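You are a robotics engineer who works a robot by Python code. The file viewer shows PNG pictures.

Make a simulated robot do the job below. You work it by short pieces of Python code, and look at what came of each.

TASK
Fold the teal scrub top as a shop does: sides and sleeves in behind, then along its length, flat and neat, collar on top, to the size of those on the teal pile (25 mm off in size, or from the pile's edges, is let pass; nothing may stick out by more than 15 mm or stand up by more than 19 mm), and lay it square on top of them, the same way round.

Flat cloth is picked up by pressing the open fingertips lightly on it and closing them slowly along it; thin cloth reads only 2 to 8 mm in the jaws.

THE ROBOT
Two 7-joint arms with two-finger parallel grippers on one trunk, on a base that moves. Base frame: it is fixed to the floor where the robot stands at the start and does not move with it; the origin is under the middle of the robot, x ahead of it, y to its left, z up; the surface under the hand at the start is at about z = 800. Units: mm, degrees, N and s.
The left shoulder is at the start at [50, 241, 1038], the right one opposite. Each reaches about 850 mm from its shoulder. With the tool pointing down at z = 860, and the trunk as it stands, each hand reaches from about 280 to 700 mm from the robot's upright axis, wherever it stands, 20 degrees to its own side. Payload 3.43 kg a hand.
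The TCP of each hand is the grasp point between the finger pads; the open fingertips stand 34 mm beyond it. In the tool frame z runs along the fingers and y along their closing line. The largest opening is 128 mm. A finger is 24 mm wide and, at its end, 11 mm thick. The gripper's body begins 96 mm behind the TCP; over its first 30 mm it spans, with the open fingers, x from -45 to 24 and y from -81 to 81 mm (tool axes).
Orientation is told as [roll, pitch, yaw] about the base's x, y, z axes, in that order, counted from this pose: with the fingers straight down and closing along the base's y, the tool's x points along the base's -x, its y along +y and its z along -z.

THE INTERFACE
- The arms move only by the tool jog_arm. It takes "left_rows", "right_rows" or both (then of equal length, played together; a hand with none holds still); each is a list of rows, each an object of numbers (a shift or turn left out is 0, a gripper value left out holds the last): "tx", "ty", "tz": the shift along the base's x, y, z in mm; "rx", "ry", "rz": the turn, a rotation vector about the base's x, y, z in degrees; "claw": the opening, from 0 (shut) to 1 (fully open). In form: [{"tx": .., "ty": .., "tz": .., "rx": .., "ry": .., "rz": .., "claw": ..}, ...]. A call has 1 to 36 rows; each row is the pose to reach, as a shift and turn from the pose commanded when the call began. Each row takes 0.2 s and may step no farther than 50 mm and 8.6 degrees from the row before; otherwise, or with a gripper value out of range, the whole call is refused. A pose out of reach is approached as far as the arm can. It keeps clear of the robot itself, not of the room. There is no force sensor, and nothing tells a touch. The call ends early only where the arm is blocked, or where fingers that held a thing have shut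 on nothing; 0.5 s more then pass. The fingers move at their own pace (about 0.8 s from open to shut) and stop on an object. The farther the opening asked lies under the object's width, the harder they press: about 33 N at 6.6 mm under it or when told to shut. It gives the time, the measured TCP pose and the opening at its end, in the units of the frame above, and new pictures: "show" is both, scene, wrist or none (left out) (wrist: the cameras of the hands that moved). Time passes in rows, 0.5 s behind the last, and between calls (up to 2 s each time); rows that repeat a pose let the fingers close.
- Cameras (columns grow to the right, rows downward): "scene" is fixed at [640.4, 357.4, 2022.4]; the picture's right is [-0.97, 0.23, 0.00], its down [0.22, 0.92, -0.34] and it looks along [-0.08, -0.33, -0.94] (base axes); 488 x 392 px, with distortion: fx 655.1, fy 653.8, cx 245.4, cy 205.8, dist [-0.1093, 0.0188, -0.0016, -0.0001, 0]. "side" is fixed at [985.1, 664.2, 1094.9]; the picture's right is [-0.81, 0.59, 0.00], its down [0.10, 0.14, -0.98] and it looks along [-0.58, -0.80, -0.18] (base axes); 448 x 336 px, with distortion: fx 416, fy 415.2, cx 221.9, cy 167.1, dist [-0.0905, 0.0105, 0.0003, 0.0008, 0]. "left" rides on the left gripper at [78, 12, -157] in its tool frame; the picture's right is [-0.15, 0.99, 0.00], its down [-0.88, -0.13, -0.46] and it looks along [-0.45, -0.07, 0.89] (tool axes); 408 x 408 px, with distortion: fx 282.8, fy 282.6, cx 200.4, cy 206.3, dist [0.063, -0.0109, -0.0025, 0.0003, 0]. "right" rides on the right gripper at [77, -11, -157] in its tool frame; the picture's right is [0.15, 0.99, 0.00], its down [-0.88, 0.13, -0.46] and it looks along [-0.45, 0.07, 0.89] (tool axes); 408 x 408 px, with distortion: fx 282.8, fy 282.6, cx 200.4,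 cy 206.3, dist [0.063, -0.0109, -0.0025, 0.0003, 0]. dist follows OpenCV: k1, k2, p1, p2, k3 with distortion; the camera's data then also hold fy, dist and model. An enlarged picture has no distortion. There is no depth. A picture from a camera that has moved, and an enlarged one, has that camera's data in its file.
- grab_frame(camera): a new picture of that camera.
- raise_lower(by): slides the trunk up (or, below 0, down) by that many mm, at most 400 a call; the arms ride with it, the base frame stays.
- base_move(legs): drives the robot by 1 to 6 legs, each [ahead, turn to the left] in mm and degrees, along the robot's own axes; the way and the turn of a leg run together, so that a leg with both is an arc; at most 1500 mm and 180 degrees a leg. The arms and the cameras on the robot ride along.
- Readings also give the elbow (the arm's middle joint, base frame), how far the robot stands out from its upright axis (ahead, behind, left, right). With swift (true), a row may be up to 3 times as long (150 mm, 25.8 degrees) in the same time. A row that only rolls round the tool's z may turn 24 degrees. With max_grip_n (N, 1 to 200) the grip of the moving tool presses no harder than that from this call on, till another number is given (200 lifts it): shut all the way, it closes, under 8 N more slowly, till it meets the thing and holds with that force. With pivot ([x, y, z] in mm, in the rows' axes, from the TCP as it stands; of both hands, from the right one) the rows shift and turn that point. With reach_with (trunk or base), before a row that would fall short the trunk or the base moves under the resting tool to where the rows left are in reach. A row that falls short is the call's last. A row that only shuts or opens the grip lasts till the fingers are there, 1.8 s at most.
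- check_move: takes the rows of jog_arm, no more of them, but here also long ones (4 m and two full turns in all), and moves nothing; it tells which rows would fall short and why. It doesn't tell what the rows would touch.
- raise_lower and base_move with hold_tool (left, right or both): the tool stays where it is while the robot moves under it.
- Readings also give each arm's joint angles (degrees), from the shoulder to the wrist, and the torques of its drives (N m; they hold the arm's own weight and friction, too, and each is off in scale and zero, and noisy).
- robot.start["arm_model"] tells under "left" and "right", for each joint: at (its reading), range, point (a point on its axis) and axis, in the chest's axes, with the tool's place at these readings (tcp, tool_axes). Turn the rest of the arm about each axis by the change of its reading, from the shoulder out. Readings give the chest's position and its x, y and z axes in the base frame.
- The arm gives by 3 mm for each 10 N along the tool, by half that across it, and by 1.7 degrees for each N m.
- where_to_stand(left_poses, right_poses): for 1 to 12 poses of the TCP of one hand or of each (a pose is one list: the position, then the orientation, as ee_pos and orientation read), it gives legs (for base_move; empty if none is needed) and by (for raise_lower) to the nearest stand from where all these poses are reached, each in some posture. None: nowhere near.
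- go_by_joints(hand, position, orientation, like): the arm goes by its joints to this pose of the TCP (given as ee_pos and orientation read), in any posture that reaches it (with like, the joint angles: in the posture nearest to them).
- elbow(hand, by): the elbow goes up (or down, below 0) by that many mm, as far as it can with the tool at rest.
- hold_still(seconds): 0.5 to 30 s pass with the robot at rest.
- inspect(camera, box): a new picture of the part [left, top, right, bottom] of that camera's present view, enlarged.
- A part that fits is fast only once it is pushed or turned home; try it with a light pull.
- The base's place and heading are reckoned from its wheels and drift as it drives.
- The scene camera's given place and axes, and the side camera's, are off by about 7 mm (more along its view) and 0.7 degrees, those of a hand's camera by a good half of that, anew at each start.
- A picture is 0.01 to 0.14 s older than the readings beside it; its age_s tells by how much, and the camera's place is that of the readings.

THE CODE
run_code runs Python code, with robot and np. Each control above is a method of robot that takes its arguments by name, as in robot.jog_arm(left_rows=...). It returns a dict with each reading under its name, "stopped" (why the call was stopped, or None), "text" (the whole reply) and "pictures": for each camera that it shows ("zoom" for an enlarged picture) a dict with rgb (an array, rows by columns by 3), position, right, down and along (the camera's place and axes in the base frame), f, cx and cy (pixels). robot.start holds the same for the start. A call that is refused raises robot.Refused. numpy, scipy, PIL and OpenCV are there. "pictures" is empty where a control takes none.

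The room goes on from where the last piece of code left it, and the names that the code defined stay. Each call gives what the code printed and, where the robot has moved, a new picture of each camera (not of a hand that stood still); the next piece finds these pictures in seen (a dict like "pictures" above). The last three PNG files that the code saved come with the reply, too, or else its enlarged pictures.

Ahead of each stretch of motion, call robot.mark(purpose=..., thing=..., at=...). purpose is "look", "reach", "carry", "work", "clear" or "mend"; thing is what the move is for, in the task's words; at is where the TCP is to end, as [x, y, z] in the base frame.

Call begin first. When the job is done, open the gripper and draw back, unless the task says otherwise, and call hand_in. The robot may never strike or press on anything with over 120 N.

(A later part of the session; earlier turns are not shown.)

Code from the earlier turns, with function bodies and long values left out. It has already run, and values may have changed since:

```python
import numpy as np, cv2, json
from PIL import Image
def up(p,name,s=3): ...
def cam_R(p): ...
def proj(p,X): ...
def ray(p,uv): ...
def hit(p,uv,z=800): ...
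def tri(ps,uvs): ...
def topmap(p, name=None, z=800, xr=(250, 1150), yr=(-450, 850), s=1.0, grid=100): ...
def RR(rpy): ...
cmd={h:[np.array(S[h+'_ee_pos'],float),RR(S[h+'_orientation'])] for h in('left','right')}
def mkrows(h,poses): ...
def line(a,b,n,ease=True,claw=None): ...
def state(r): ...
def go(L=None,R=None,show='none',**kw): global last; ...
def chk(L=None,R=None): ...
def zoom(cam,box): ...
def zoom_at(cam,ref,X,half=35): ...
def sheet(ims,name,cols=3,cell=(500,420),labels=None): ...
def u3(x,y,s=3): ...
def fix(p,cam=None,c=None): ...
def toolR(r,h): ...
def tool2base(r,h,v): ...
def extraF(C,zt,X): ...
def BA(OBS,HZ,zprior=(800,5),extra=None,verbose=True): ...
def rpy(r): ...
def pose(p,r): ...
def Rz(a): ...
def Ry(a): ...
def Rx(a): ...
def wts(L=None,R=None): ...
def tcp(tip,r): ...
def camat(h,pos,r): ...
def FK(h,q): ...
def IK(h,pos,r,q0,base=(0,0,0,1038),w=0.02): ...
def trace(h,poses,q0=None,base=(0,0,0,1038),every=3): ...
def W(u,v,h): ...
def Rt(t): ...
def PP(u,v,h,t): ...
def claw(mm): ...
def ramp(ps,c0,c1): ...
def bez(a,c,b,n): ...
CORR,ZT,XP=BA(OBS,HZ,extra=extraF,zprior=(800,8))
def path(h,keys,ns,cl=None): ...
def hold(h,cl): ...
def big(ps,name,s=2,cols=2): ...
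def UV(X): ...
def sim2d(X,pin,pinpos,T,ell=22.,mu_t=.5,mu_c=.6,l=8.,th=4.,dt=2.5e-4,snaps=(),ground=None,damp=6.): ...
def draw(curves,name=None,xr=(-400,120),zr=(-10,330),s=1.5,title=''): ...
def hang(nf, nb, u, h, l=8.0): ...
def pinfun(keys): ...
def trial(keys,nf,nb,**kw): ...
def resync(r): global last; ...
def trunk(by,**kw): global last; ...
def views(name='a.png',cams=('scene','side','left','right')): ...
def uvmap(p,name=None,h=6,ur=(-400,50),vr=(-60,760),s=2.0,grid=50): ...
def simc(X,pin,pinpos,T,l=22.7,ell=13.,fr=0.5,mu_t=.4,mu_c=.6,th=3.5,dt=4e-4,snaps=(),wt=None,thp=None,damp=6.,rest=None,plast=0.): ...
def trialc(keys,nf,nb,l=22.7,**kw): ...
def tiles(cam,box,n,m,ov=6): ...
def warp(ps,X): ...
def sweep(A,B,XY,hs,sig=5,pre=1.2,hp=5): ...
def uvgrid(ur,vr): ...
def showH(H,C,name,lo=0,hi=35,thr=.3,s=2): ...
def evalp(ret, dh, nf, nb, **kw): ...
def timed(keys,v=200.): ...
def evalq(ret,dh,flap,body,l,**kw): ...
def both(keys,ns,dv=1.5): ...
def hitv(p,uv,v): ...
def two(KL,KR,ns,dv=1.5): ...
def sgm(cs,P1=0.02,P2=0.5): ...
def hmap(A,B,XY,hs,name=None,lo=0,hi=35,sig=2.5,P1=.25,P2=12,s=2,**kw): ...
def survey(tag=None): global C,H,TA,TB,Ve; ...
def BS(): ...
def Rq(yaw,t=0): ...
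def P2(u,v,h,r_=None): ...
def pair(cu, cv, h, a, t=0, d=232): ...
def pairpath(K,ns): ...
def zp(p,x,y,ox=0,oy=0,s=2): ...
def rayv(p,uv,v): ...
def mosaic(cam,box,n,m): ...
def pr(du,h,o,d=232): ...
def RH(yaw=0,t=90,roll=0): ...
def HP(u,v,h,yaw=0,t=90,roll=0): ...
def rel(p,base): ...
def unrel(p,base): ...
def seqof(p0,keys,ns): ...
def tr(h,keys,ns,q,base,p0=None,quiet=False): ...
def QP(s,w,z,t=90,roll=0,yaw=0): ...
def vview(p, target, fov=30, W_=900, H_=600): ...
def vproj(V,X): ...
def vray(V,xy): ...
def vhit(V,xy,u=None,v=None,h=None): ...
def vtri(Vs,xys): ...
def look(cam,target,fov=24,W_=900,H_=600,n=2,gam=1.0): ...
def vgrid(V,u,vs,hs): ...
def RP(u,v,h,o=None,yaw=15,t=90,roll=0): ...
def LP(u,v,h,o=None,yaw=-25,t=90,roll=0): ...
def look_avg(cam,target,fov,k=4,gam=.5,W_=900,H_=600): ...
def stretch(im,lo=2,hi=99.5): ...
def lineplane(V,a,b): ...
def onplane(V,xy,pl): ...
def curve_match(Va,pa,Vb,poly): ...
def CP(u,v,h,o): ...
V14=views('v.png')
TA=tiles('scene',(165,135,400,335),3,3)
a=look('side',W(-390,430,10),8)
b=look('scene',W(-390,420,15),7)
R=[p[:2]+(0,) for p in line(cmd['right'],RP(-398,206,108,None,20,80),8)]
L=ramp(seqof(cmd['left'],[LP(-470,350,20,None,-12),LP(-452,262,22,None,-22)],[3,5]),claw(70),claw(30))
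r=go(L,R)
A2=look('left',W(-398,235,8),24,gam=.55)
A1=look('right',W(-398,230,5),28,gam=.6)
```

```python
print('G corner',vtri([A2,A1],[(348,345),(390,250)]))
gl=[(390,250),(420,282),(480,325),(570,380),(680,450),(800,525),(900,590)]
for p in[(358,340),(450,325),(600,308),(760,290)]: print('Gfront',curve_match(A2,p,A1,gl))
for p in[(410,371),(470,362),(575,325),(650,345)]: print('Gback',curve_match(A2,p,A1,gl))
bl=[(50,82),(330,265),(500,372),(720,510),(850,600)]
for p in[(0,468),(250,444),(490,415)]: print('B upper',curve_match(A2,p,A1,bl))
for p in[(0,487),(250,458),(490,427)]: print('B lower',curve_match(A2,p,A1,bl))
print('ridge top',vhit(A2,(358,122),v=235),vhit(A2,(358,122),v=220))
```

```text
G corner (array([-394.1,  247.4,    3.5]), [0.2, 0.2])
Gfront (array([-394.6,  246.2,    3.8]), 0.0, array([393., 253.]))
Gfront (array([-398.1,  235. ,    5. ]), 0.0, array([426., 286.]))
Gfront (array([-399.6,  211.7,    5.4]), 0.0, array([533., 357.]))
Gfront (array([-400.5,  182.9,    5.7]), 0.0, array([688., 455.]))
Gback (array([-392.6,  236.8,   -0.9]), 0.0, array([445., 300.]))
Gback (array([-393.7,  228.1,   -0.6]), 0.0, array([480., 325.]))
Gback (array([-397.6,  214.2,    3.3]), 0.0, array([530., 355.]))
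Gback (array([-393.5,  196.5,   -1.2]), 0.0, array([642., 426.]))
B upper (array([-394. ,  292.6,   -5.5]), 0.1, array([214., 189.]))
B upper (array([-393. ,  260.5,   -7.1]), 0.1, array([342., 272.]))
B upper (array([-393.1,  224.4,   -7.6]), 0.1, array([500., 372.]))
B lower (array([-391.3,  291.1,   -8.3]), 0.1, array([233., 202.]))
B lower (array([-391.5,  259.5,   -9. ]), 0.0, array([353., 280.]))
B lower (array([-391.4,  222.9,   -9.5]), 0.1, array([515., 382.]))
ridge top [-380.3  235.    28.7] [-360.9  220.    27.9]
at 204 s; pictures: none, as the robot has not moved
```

```python
y=-14
L=ramp(line(cmd['left'],LP(-412,232,13.5,None,y),4),claw(30),claw(22))
L+=[LP(-402,229,13.5,22,y),LP(-395,228,13.5,22,y),LP(-391,227,13.5,22,y)]
chk(L,None); r=go(L,None)
A2=look('left',W(-392,228,8),22,gam=.55); A1=look('right',W(-398,228,5),24,gam=.6)
Image.fromarray(np.hstack([A2['rgb'],A1['rgb']])).save('c.png')
```

```text
every row is in reach
left [314.6, -40.8, 811.2] [90.1, 0.0, -101.3] open 22.0 | cmd [314.6 -40.9 811.7] | q [41.7, -1.4, -92.4, 54.0, -64.5, -52.7, 34.2] tq [11.78, -4.72, 3.79, 2.65, -0.79, -0.78, -0.04]
right [310.9, -81.4, 911.5] [-80.1, 0.1, 112.5] open 2.5 | cmd [311.1 -81.8 912.1] | q [67.6, 44.7, -108.9, 107.9, -33.5, -57.4, 24.9] tq [8.55, 2.38, 5.69, 2.47, -1.29, -0.69, -0.1]
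t 206.0 stopped None chest [-287.7, -25.9, 1188.4] base [-291.0, -25.5, 8.1]
at 206 s; pictures: scene, left, side, c.png
```

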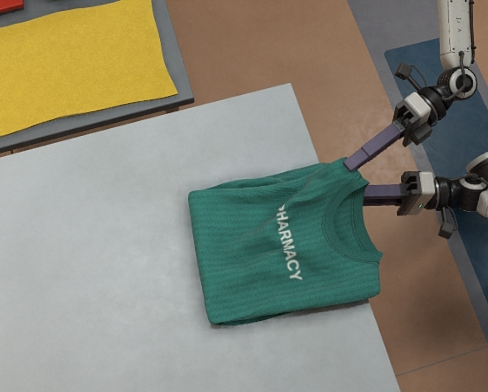

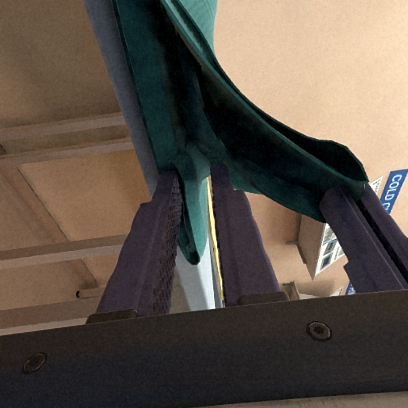

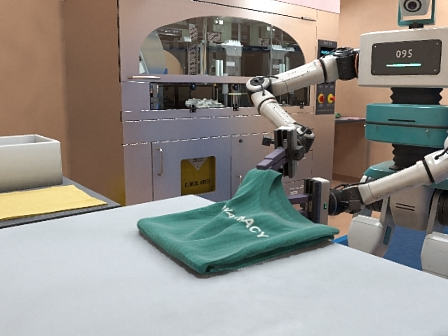

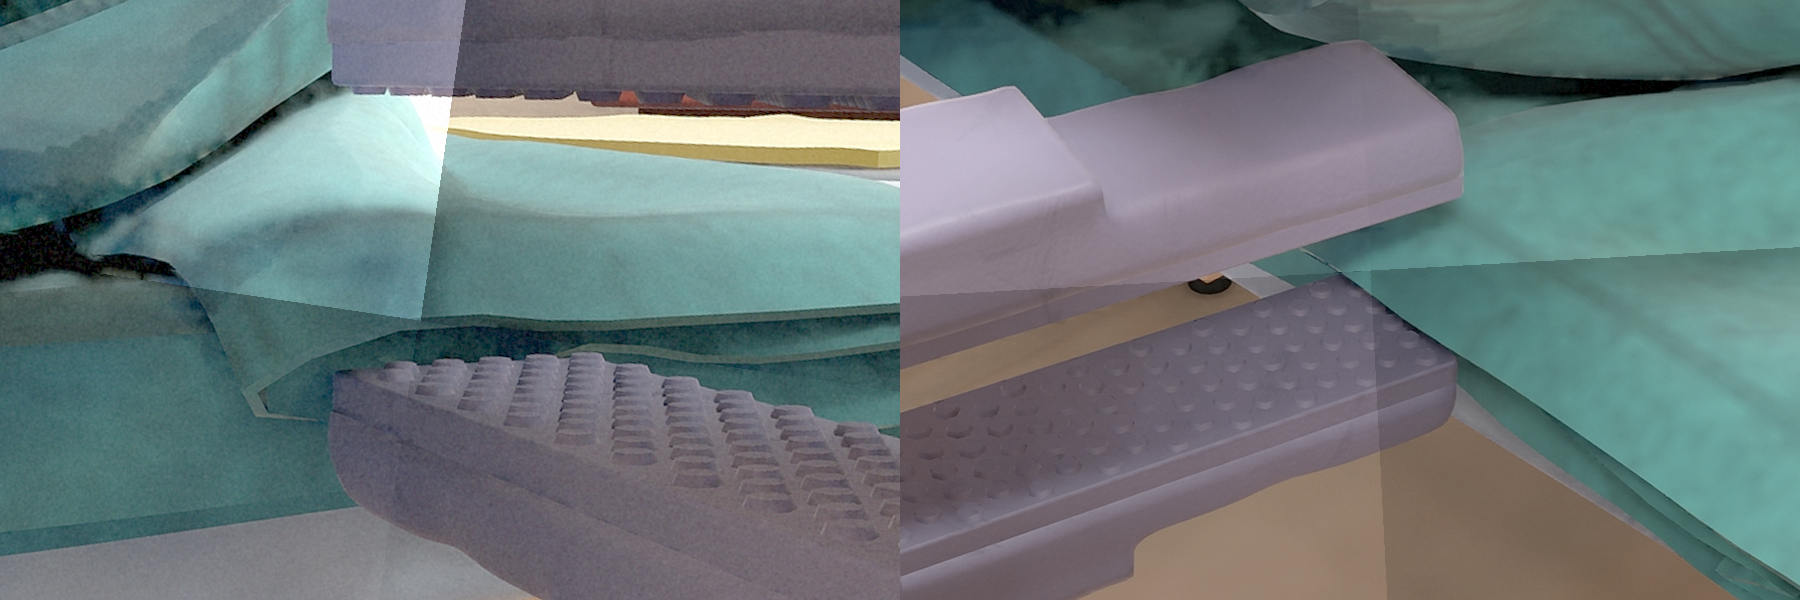

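```python
L=[LP(-390,226,19,24,y),LP(-390,226,26,26,y),LP(-388,226,31,28,y),LP(-383,225,32,28,y)]
r=go(L,None)
A2=look('left',W(-385,228,20),24,gam=.55); A1=look('right',W(-392,228,18),26,gam=.6)
Image.fromarray(np.hstack([A2['rgb'],A1['rgb']])).save('c.png')
```

```text
left [322.0, -43.1, 830.1] [90.1, -0.1, -101.4] open 27.7 | cmd [322.7 -42.5 830.2] | q [44.0, -0.6, -92.6, 57.3, -60.5, -52.8, 31.1] tq [12.72, -4.19, 4.19, 2.52, -0.82, -0.75, -0.05]
right [310.9, -81.5, 911.7] [-80.1, 0.1, 112.5] open 2.5 | cmd [311.1 -81.8 912.1] | q [67.7, 44.7, -108.9, 107.9, -33.5, -57.4, 24.9] tq [8.52, 1.88, 5.62, 2.43, -1.29, -0.7, -0.09]
t 207.3 stopped None chest [-287.8, -25.8, 1188.1] base [-291.0, -25.5, 8.1]
at 207 s; pictures: scene, left, side, c.png
```

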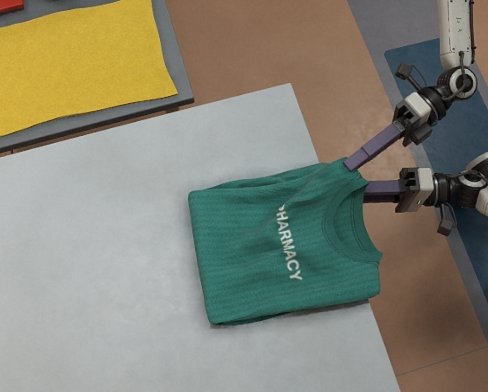

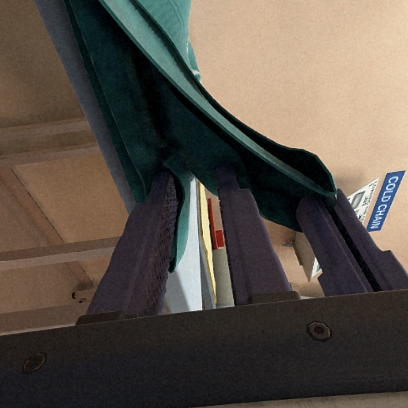

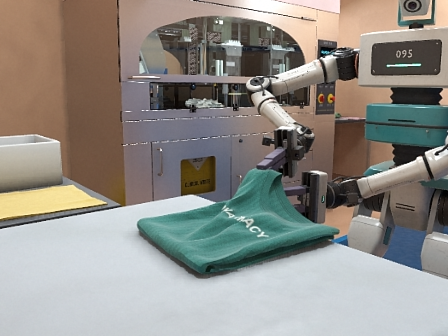

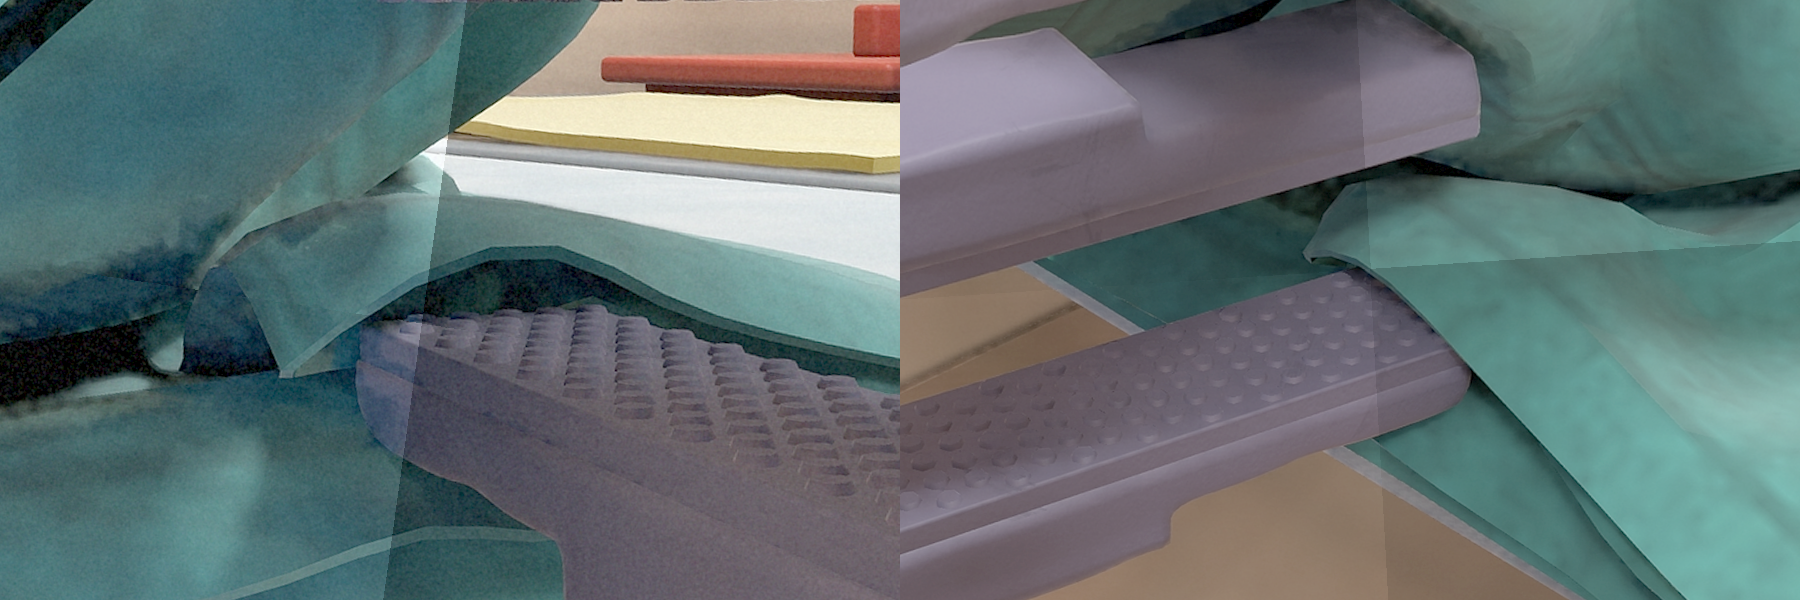

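```python
L=[LP(-382,225,30,14,y),LP(-381,225,26,0,y),LP(-380,225,23,0,y),LP(-380,225,22,0,y),LP(-380,225,22,0,y)]
r=go(L,None)
if r['left_opening']>0.9:
    L=[LP(-386,229,27,0,y),LP(-393,237,30,0,y),LP(-399,246,28,0,y),LP(-404,254,23,0,y),LP(-407,259,19,0,y)]
    r=go(L,None)
A2=look('left',W(-385,240,20),40,gam=.55); A1=look('right',W(-370,200,10),44,gam=.6)
Image.fromarray(np.hstack([A2['rgb'],A1['rgb']])).save('c.png')
TA=tiles('scene',(165,135,400,335),3,3); uvmap(TA,'b.png',h=10,ur=(-480,-60),vr=(80,450),s=2.4,grid=20)
```

```text
left [325.3, -42.8, 819.7] [90.2, -0.1, -101.3] open 2.9 | cmd [325.7 -42.4 820.2] | q [43.6, -2.2, -93.2, 53.1, -62.4, -52.2, 34.4] tq [11.69, -5.18, 3.67, 1.79, -0.83, -0.87, -0.04]
right [310.9, -81.4, 911.6] [-80.1, 0.1, 112.5] open 2.5 | cmd [311.1 -81.8 912.1] | q [67.7, 44.7, -108.9, 107.9, -33.5, -57.4, 24.9] tq [8.79, 2.03, 5.67, 2.63, -1.23, -0.72, -0.1]
t 208.6 stopped None chest [-287.8, -25.8, 1188.1] base [-291.0, -25.5, 8.1]
left [297.0, -9.8, 816.4] [90.1, -0.1, -101.4] open 2.9 | cmd [297.2  -9.7 817.2] | q [41.5, 6.5, -93.2, 65.2, -62.8, -54.9, 31.3] tq [11.3, -3.34, 3.98, 2.02, -0.93, -0.72, 0.02]
right [310.9, -81.5, 911.6] [-80.1, 0.1, 112.5] open 2.5 | cmd [311.1 -81.8 912.1] | q [67.7, 44.8, -108.9, 107.9, -33.5, -57.4, 24.9] tq [8.51, 1.66, 5.76, 2.52, -1.17, -0.77, -0.11]
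t 210.0 stopped None chest [-287.8, -25.8, 1188.1] base [-291.0, -25.5, 8.1]
at 212 s; pictures: scene, left, side, c.png, b.png
```

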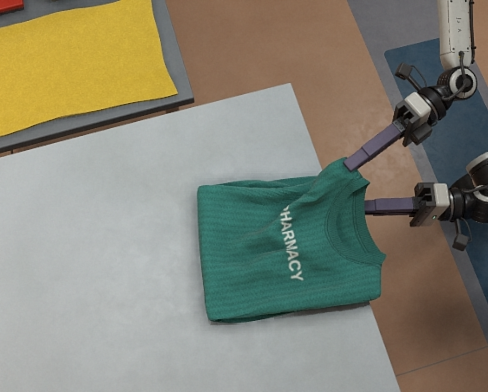

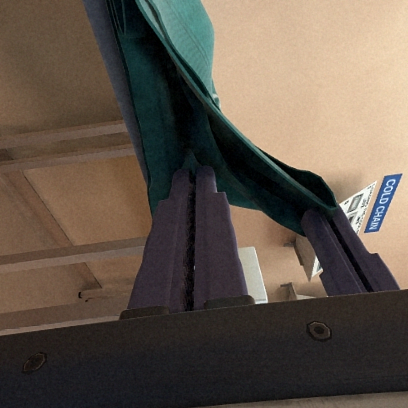

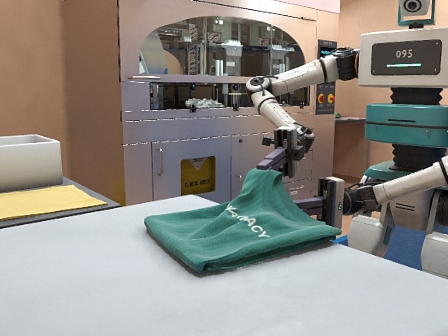

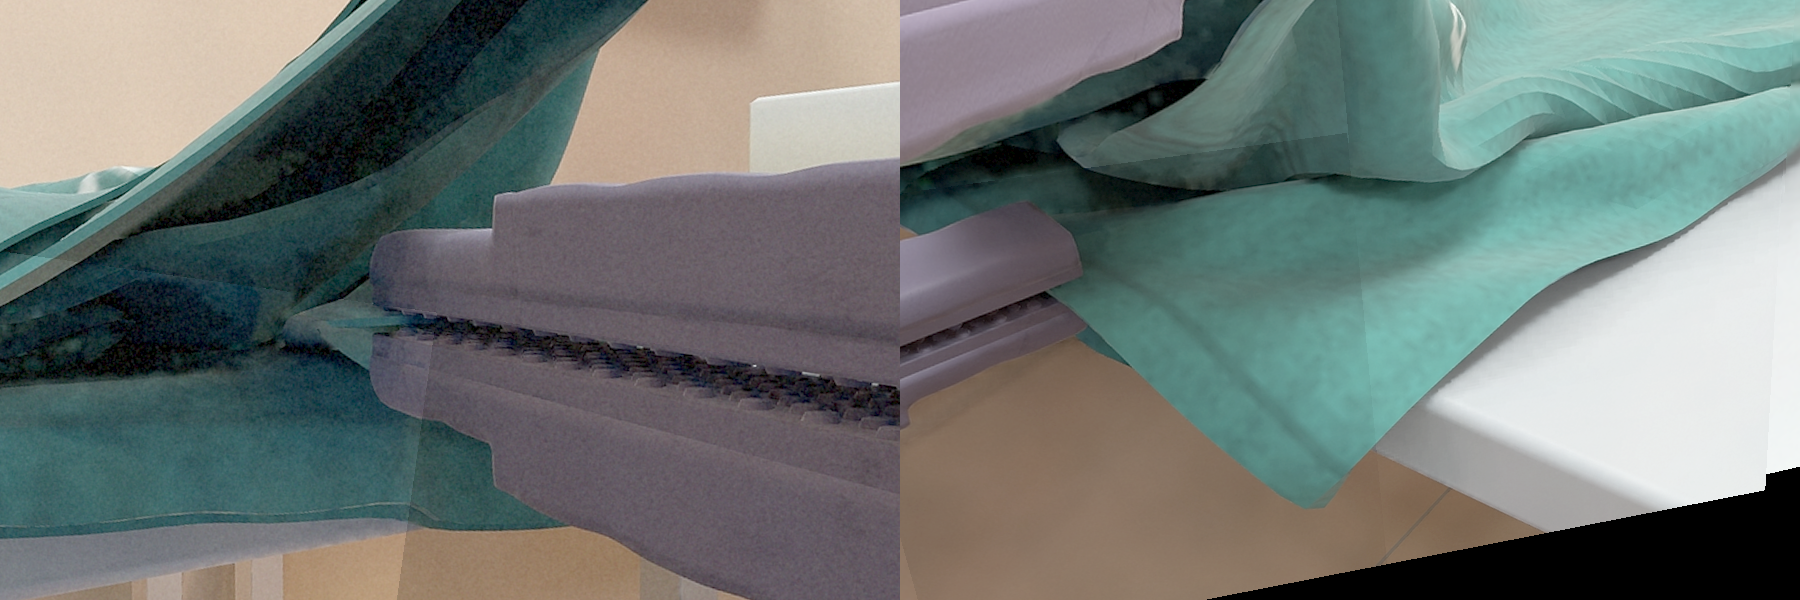

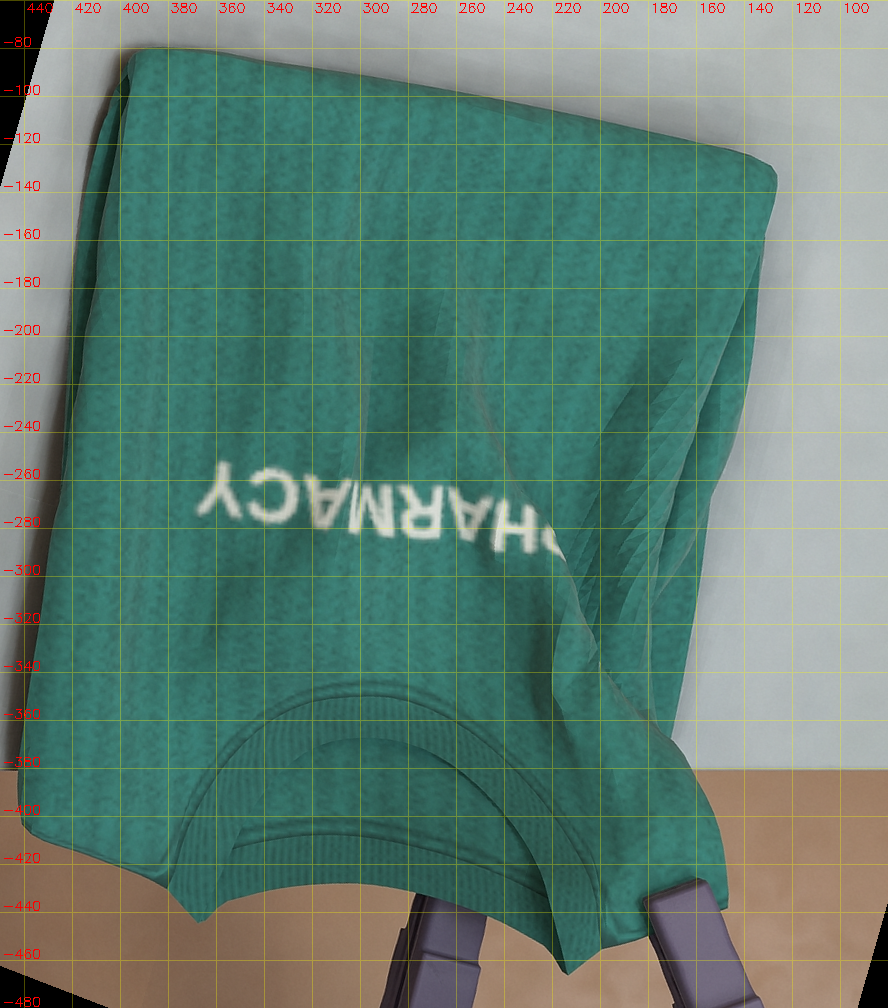

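```python
views('a.png')
```

```text
at 212 s; pictures: a.png
```

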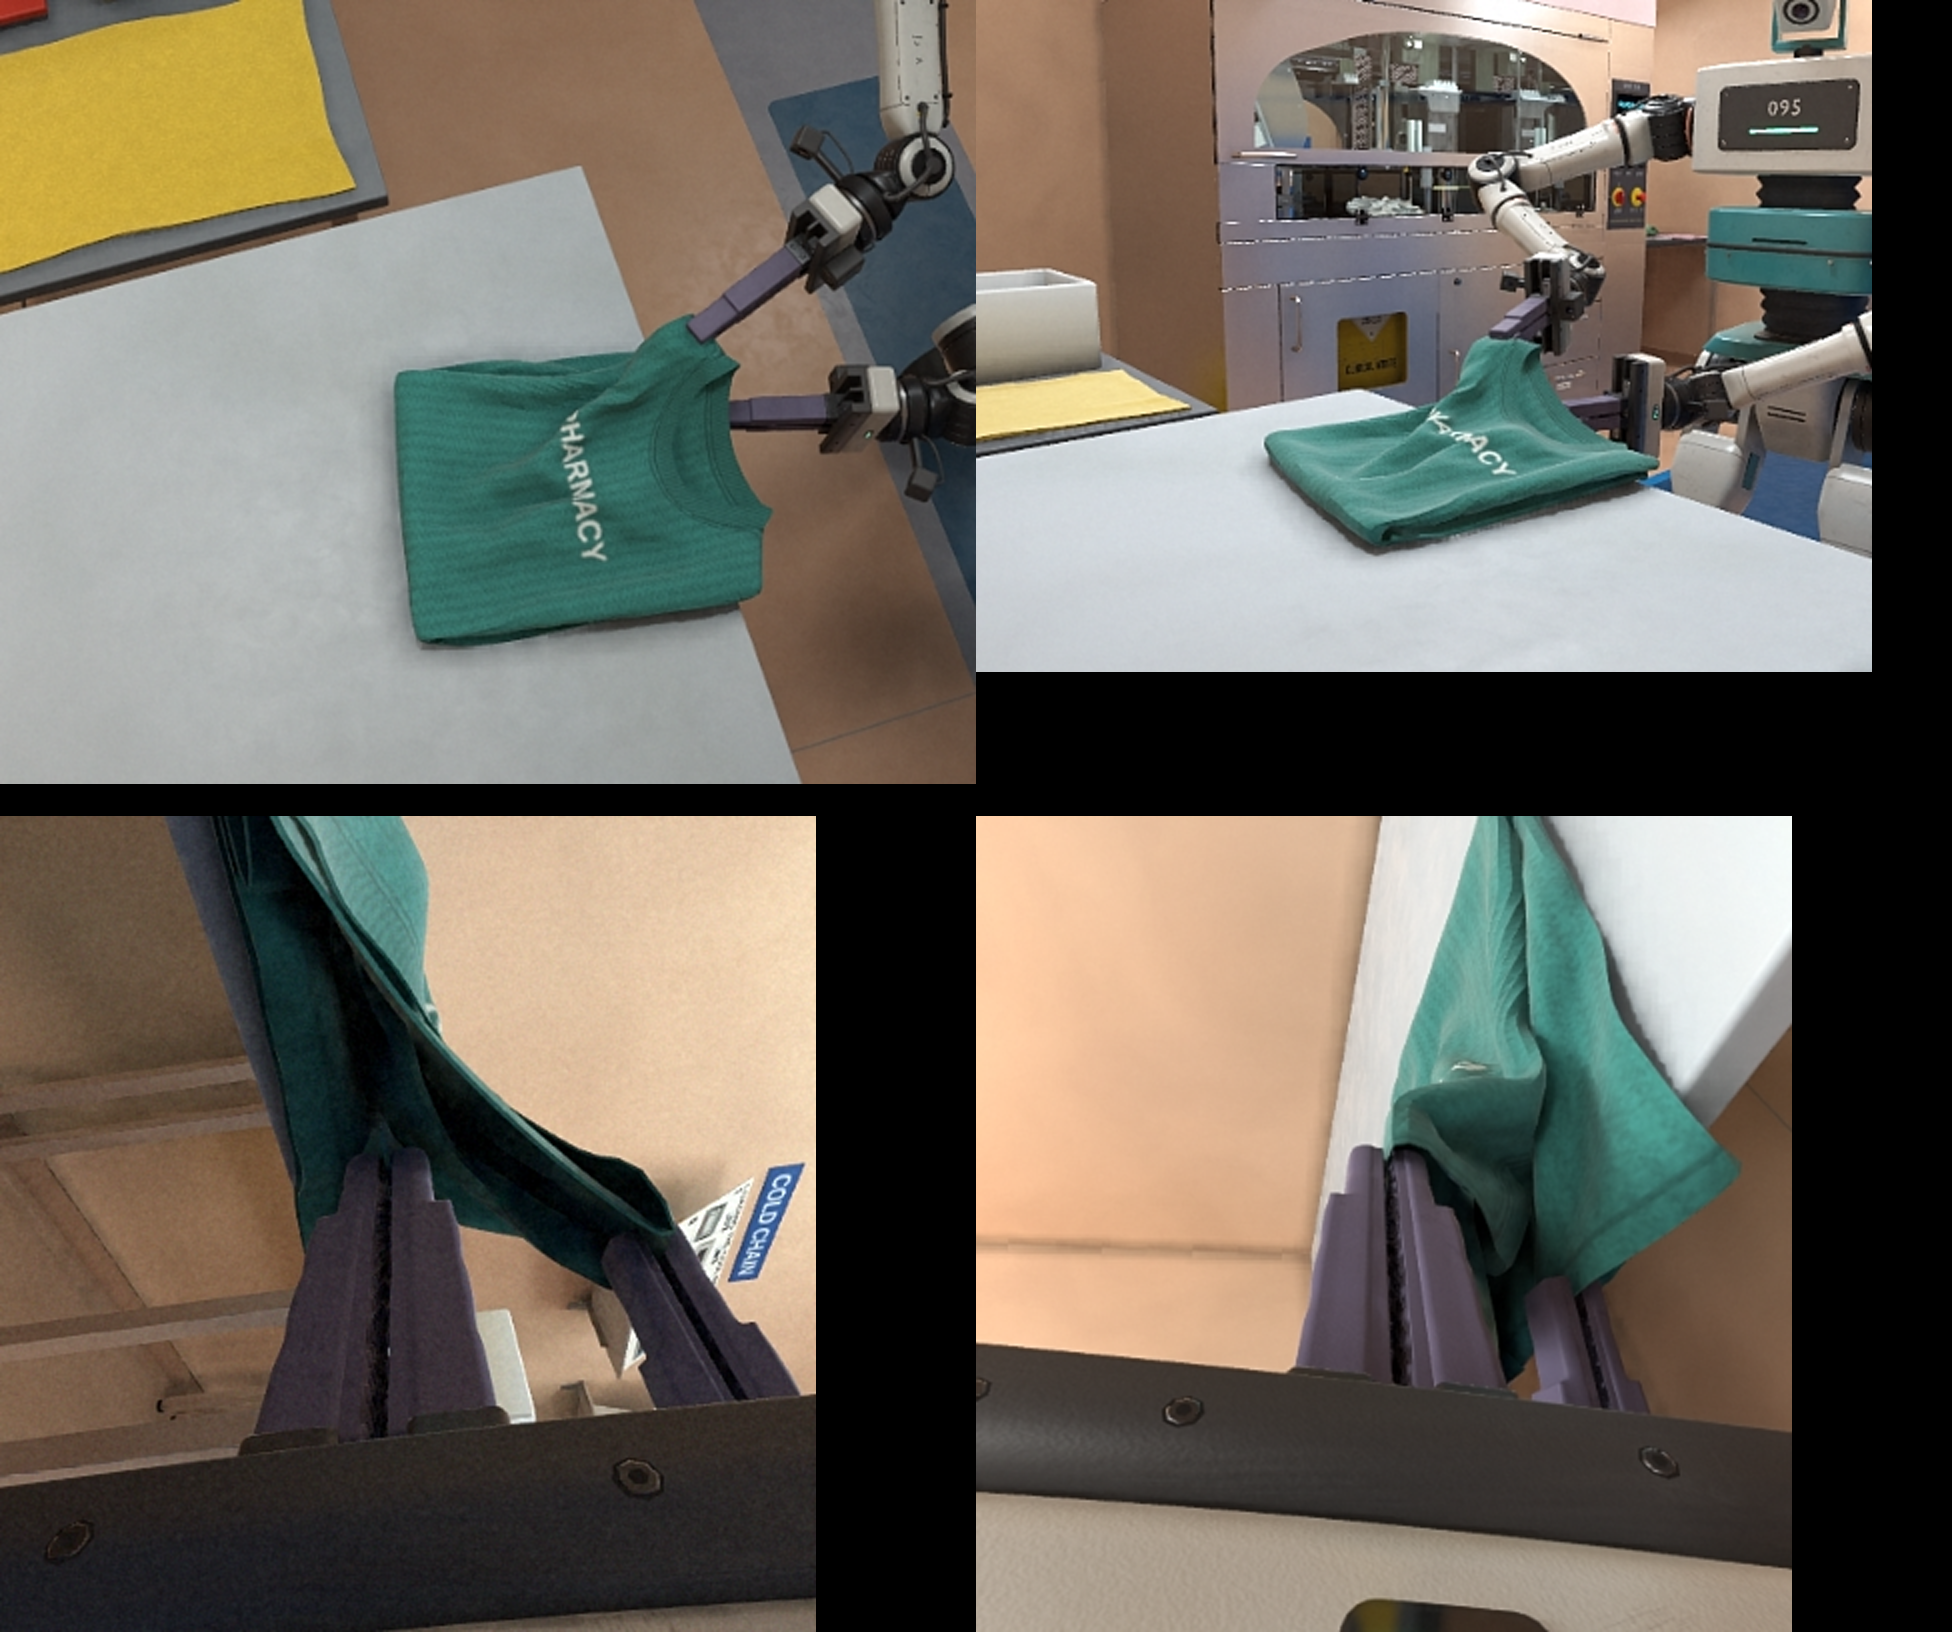

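```python
T=tiles('scene',(180,130,420,340),3,3)
uvmap(T,'b.png',h=15,ur=(-500,-40),vr=(80,500),s=2.2,grid=50)
V1=look('left',W(-380,260,30),60,1000,700,gam=.6); V2=look('right',W(-380,200,40),60,1000,700,gam=.8)
Image.fromarray(np.vstack([V1['rgb'],V2['rgb']])).save('c.png')
```

```text
at 212 s; pictures: b.png, c.png
```

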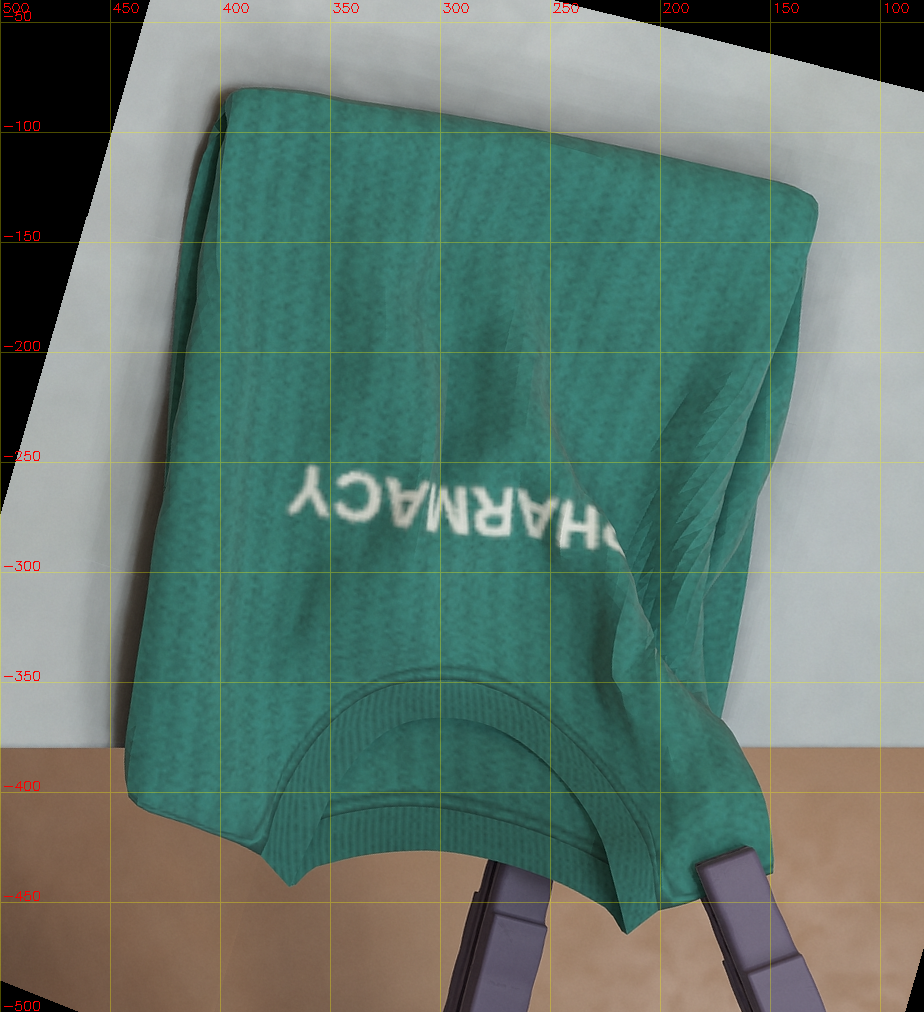

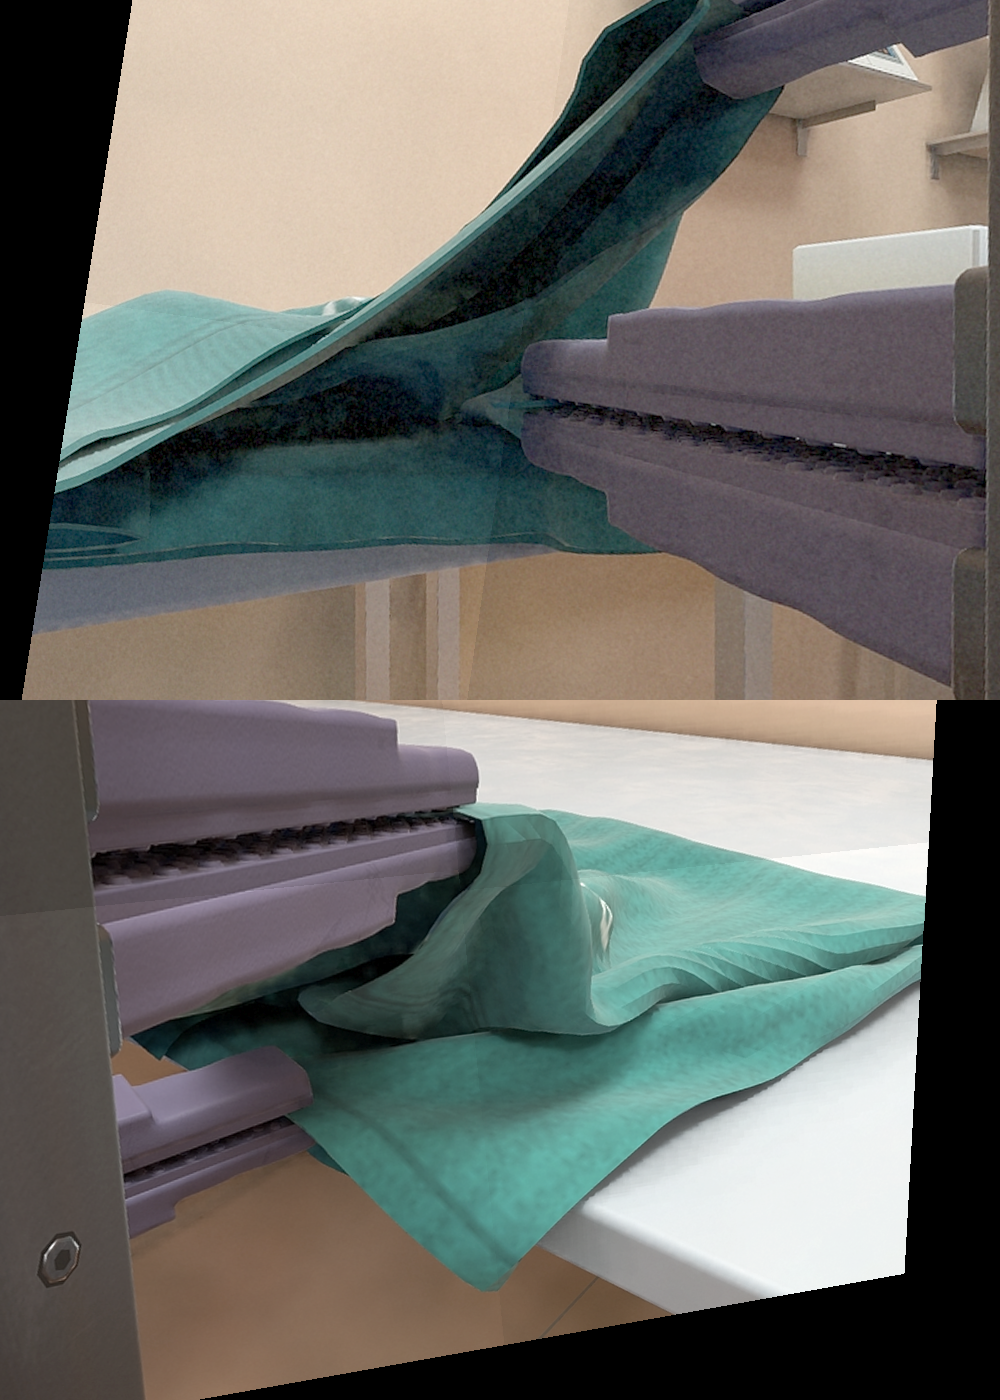

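```python
robot.mark(purpose='mend',thing='teal scrub top',at=RP(-412,202,70,None,12,85)[0].tolist())
l0=tuple(cmd['left']); r0=tuple(cmd['right'])
go([l0+(claw(16),)])
l1=LP(-440,267,19,None,-14); l2=LP(-465,300,22,None,-14)
L=[p[:2]+(claw(16),) for p in seqof(l0,[l1,l2],[3,4])]
R=[p[:2]+(0,) for p in seqof(r0,[r0,RP(-412,202,70,None,12,85)],[2,5])]
go(L,R)
T=tiles('scene',(180,130,420,340),3,3)
uvmap(T,'b.png',h=15,ur=(-500,-40),vr=(80,500),s=2.2,grid=50)
V1=look('left',W(-390,240,30),50,1000,700,gam=.6); V2=look('right',W(-380,200,30),60,1000,700,gam=.8)
Image.fromarray(np.vstack([V1['rgb'],V2['rgb']])).save('c.png')
```

```text
left [297.2, -9.8, 816.4] [90.1, -0.1, -101.3] open 15.8 | cmd [297.2  -9.7 817.2] | q [41.6, 6.5, -93.2, 65.1, -62.8, -54.9, 31.3] tq [11.36, -3.33, 4.29, 2.48, -0.9, -0.81, -0.01]
right [310.8, -81.4, 911.6] [-80.1, 0.1, 112.5] open 2.5 | cmd [311.1 -81.8 912.1] | q [67.7, 44.7, -108.9, 107.9, -33.5, -57.4, 24.9] tq [8.98, 1.54, 5.63, 2.68, -1.23, -0.75, -0.11]
t 213.2 stopped None chest [-287.8, -25.8, 1188.1] base [-291.0, -25.5, 8.1]
left [236.9, 28.3, 820.1] [90.1, -0.1, -101.3] open 15.8 | cmd [237.3  28.6 820.2] | q [38.2, 18.1, -95.1, 82.6, -63.6, -61.0, 26.8] tq [9.49, -2.08, 4.32, 2.34, -1.06, -0.79, 0.02]
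right [295.5, -82.5, 871.0] [-85.0, 0.0, 104.7] open 2.5 | cmd [295.4 -82.1 871.1] | q [58.8, 37.1, -109.5, 101.0, -41.0, -71.8, 29.4] tq [8.78, 0.96, 5.25, 2.97, -1.26, -1.02, -0.14]
t 215.4 stopped None chest [-287.8, -25.9, 1188.7] base [-291.0, -25.5, 8.1]
at 216 s; pictures: scene, right, left, side, b.png, c.png
```

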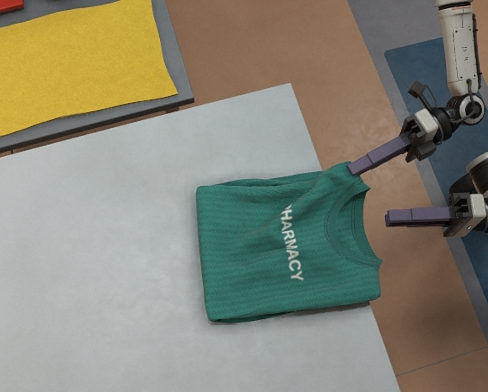

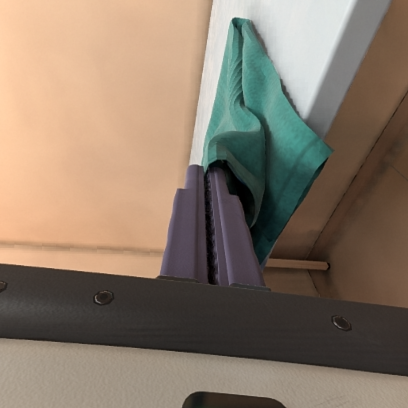

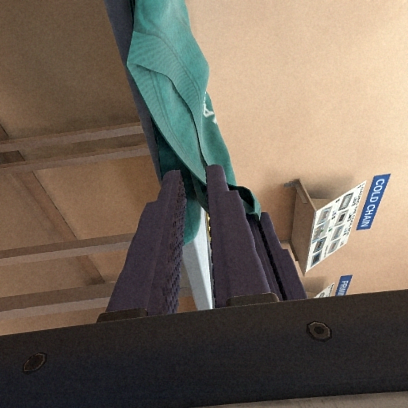

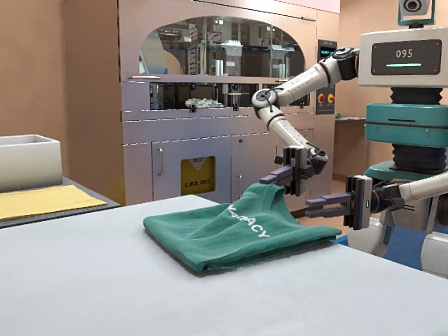

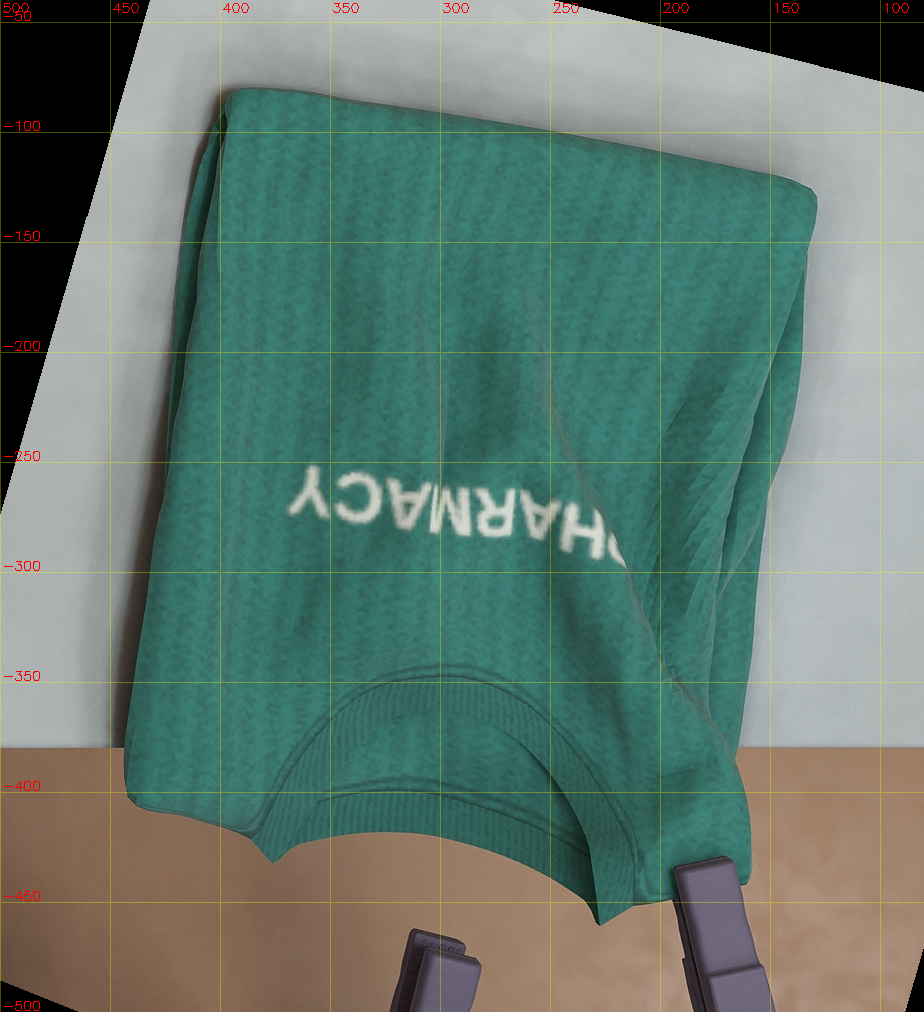

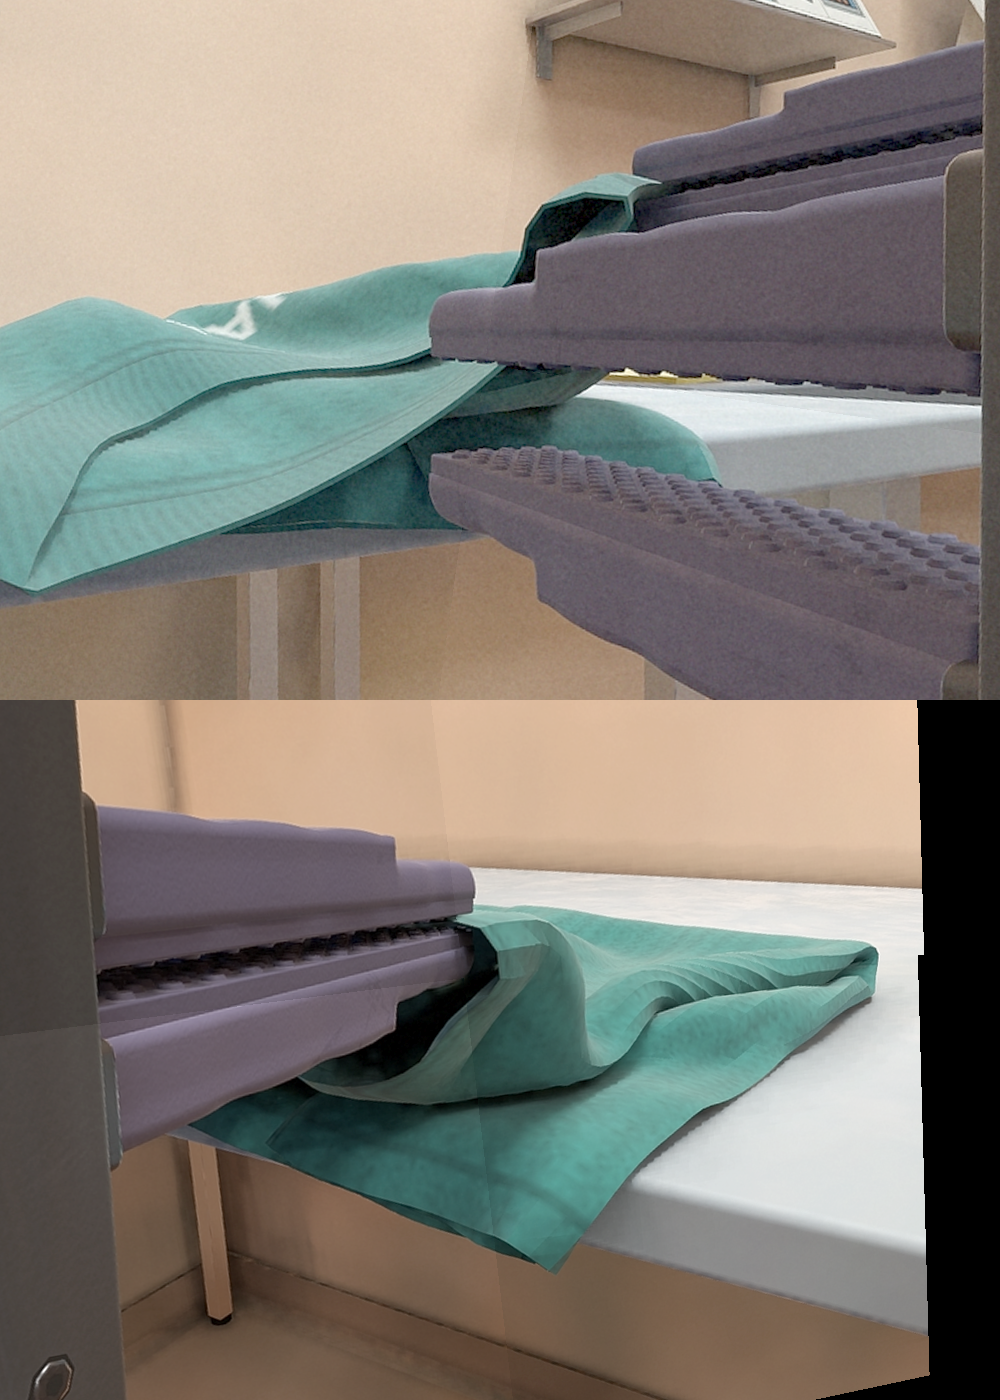

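```python
for nm,xy in [('Fedge low',(420,402)),('F left end',(300,378)),('F bag',(600,365)),('F bag2',(540,390)),('hem corner',(555,570)),('hem at edge',(630,480)),('G inner corner',(268,447)),('G inner edge',(320,398)),('T edge',(655,312))]:
    print(nm,[np.round(vhit(V2,xy,h)[:3]).tolist() for h in(-10,0,8,16,24)])
Va=look_avg('left',W(-400,215,20),24,k=3,gam=.5); Vb=look_avg('right',W(-400,215,20),40,k=3,gam=.6)
Image.fromarray(np.vstack([Va['rgb'],Vb['rgb']])).save('c.png')
```

```text
Fedge low [[-10.0, 482.0, -155.0], [0.0, 489.0, -160.0], [8.0, 494.0, -163.0], [16.0, 500.0, -167.0], [24.0, 505.0, -170.0]]
F left end [[-10.0, 614.0, -155.0], [0.0, 623.0, -160.0], [8.0, 631.0, -163.0], [16.0, 638.0, -167.0], [24.0, 645.0, -170.0]]
F bag [[-10.0, 320.0, -97.0], [-0.0, 324.0, -100.0], [8.0, 328.0, -103.0], [16.0, 331.0, -106.0], [24.0, 334.0, -109.0]]
F bag2 [[-10.0, 369.0, -125.0], [-0.0, 374.0, -129.0], [8.0, 378.0, -132.0], [16.0, 382.0, -135.0], [24.0, 386.0, -138.0]]
hem corner [[-10.0, 353.0, -278.0], [0.0, 358.0, -285.0], [8.0, 362.0, -290.0], [16.0, 365.0, -295.0], [24.0, 369.0, -301.0]]
hem at edge [[-10.0, 293.0, -184.0], [0.0, 296.0, -189.0], [8.0, 299.0, -193.0], [16.0, 302.0, -197.0], [24.0, 305.0, -201.0]]
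G inner corner [[-10.0, 661.0, -233.0], [0.0, 671.0, -239.0], [8.0, 679.0, -244.0], [16.0, 687.0, -249.0], [24.0, 695.0, -253.0]]
G inner edge [[-10.0, 592.0, -171.0], [-0.0, 600.0, -176.0], [8.0, 608.0, -179.0], [16.0, 615.0, -183.0], [24.0, 622.0, -187.0]]
T edge [[-10.0, 280.0, -52.0], [0.0, 284.0, -54.0], [8.0, 286.0, -56.0], [16.0, 289.0, -59.0], [24.0, 292.0, -61.0]]
at 216 s; pictures: c.png
```

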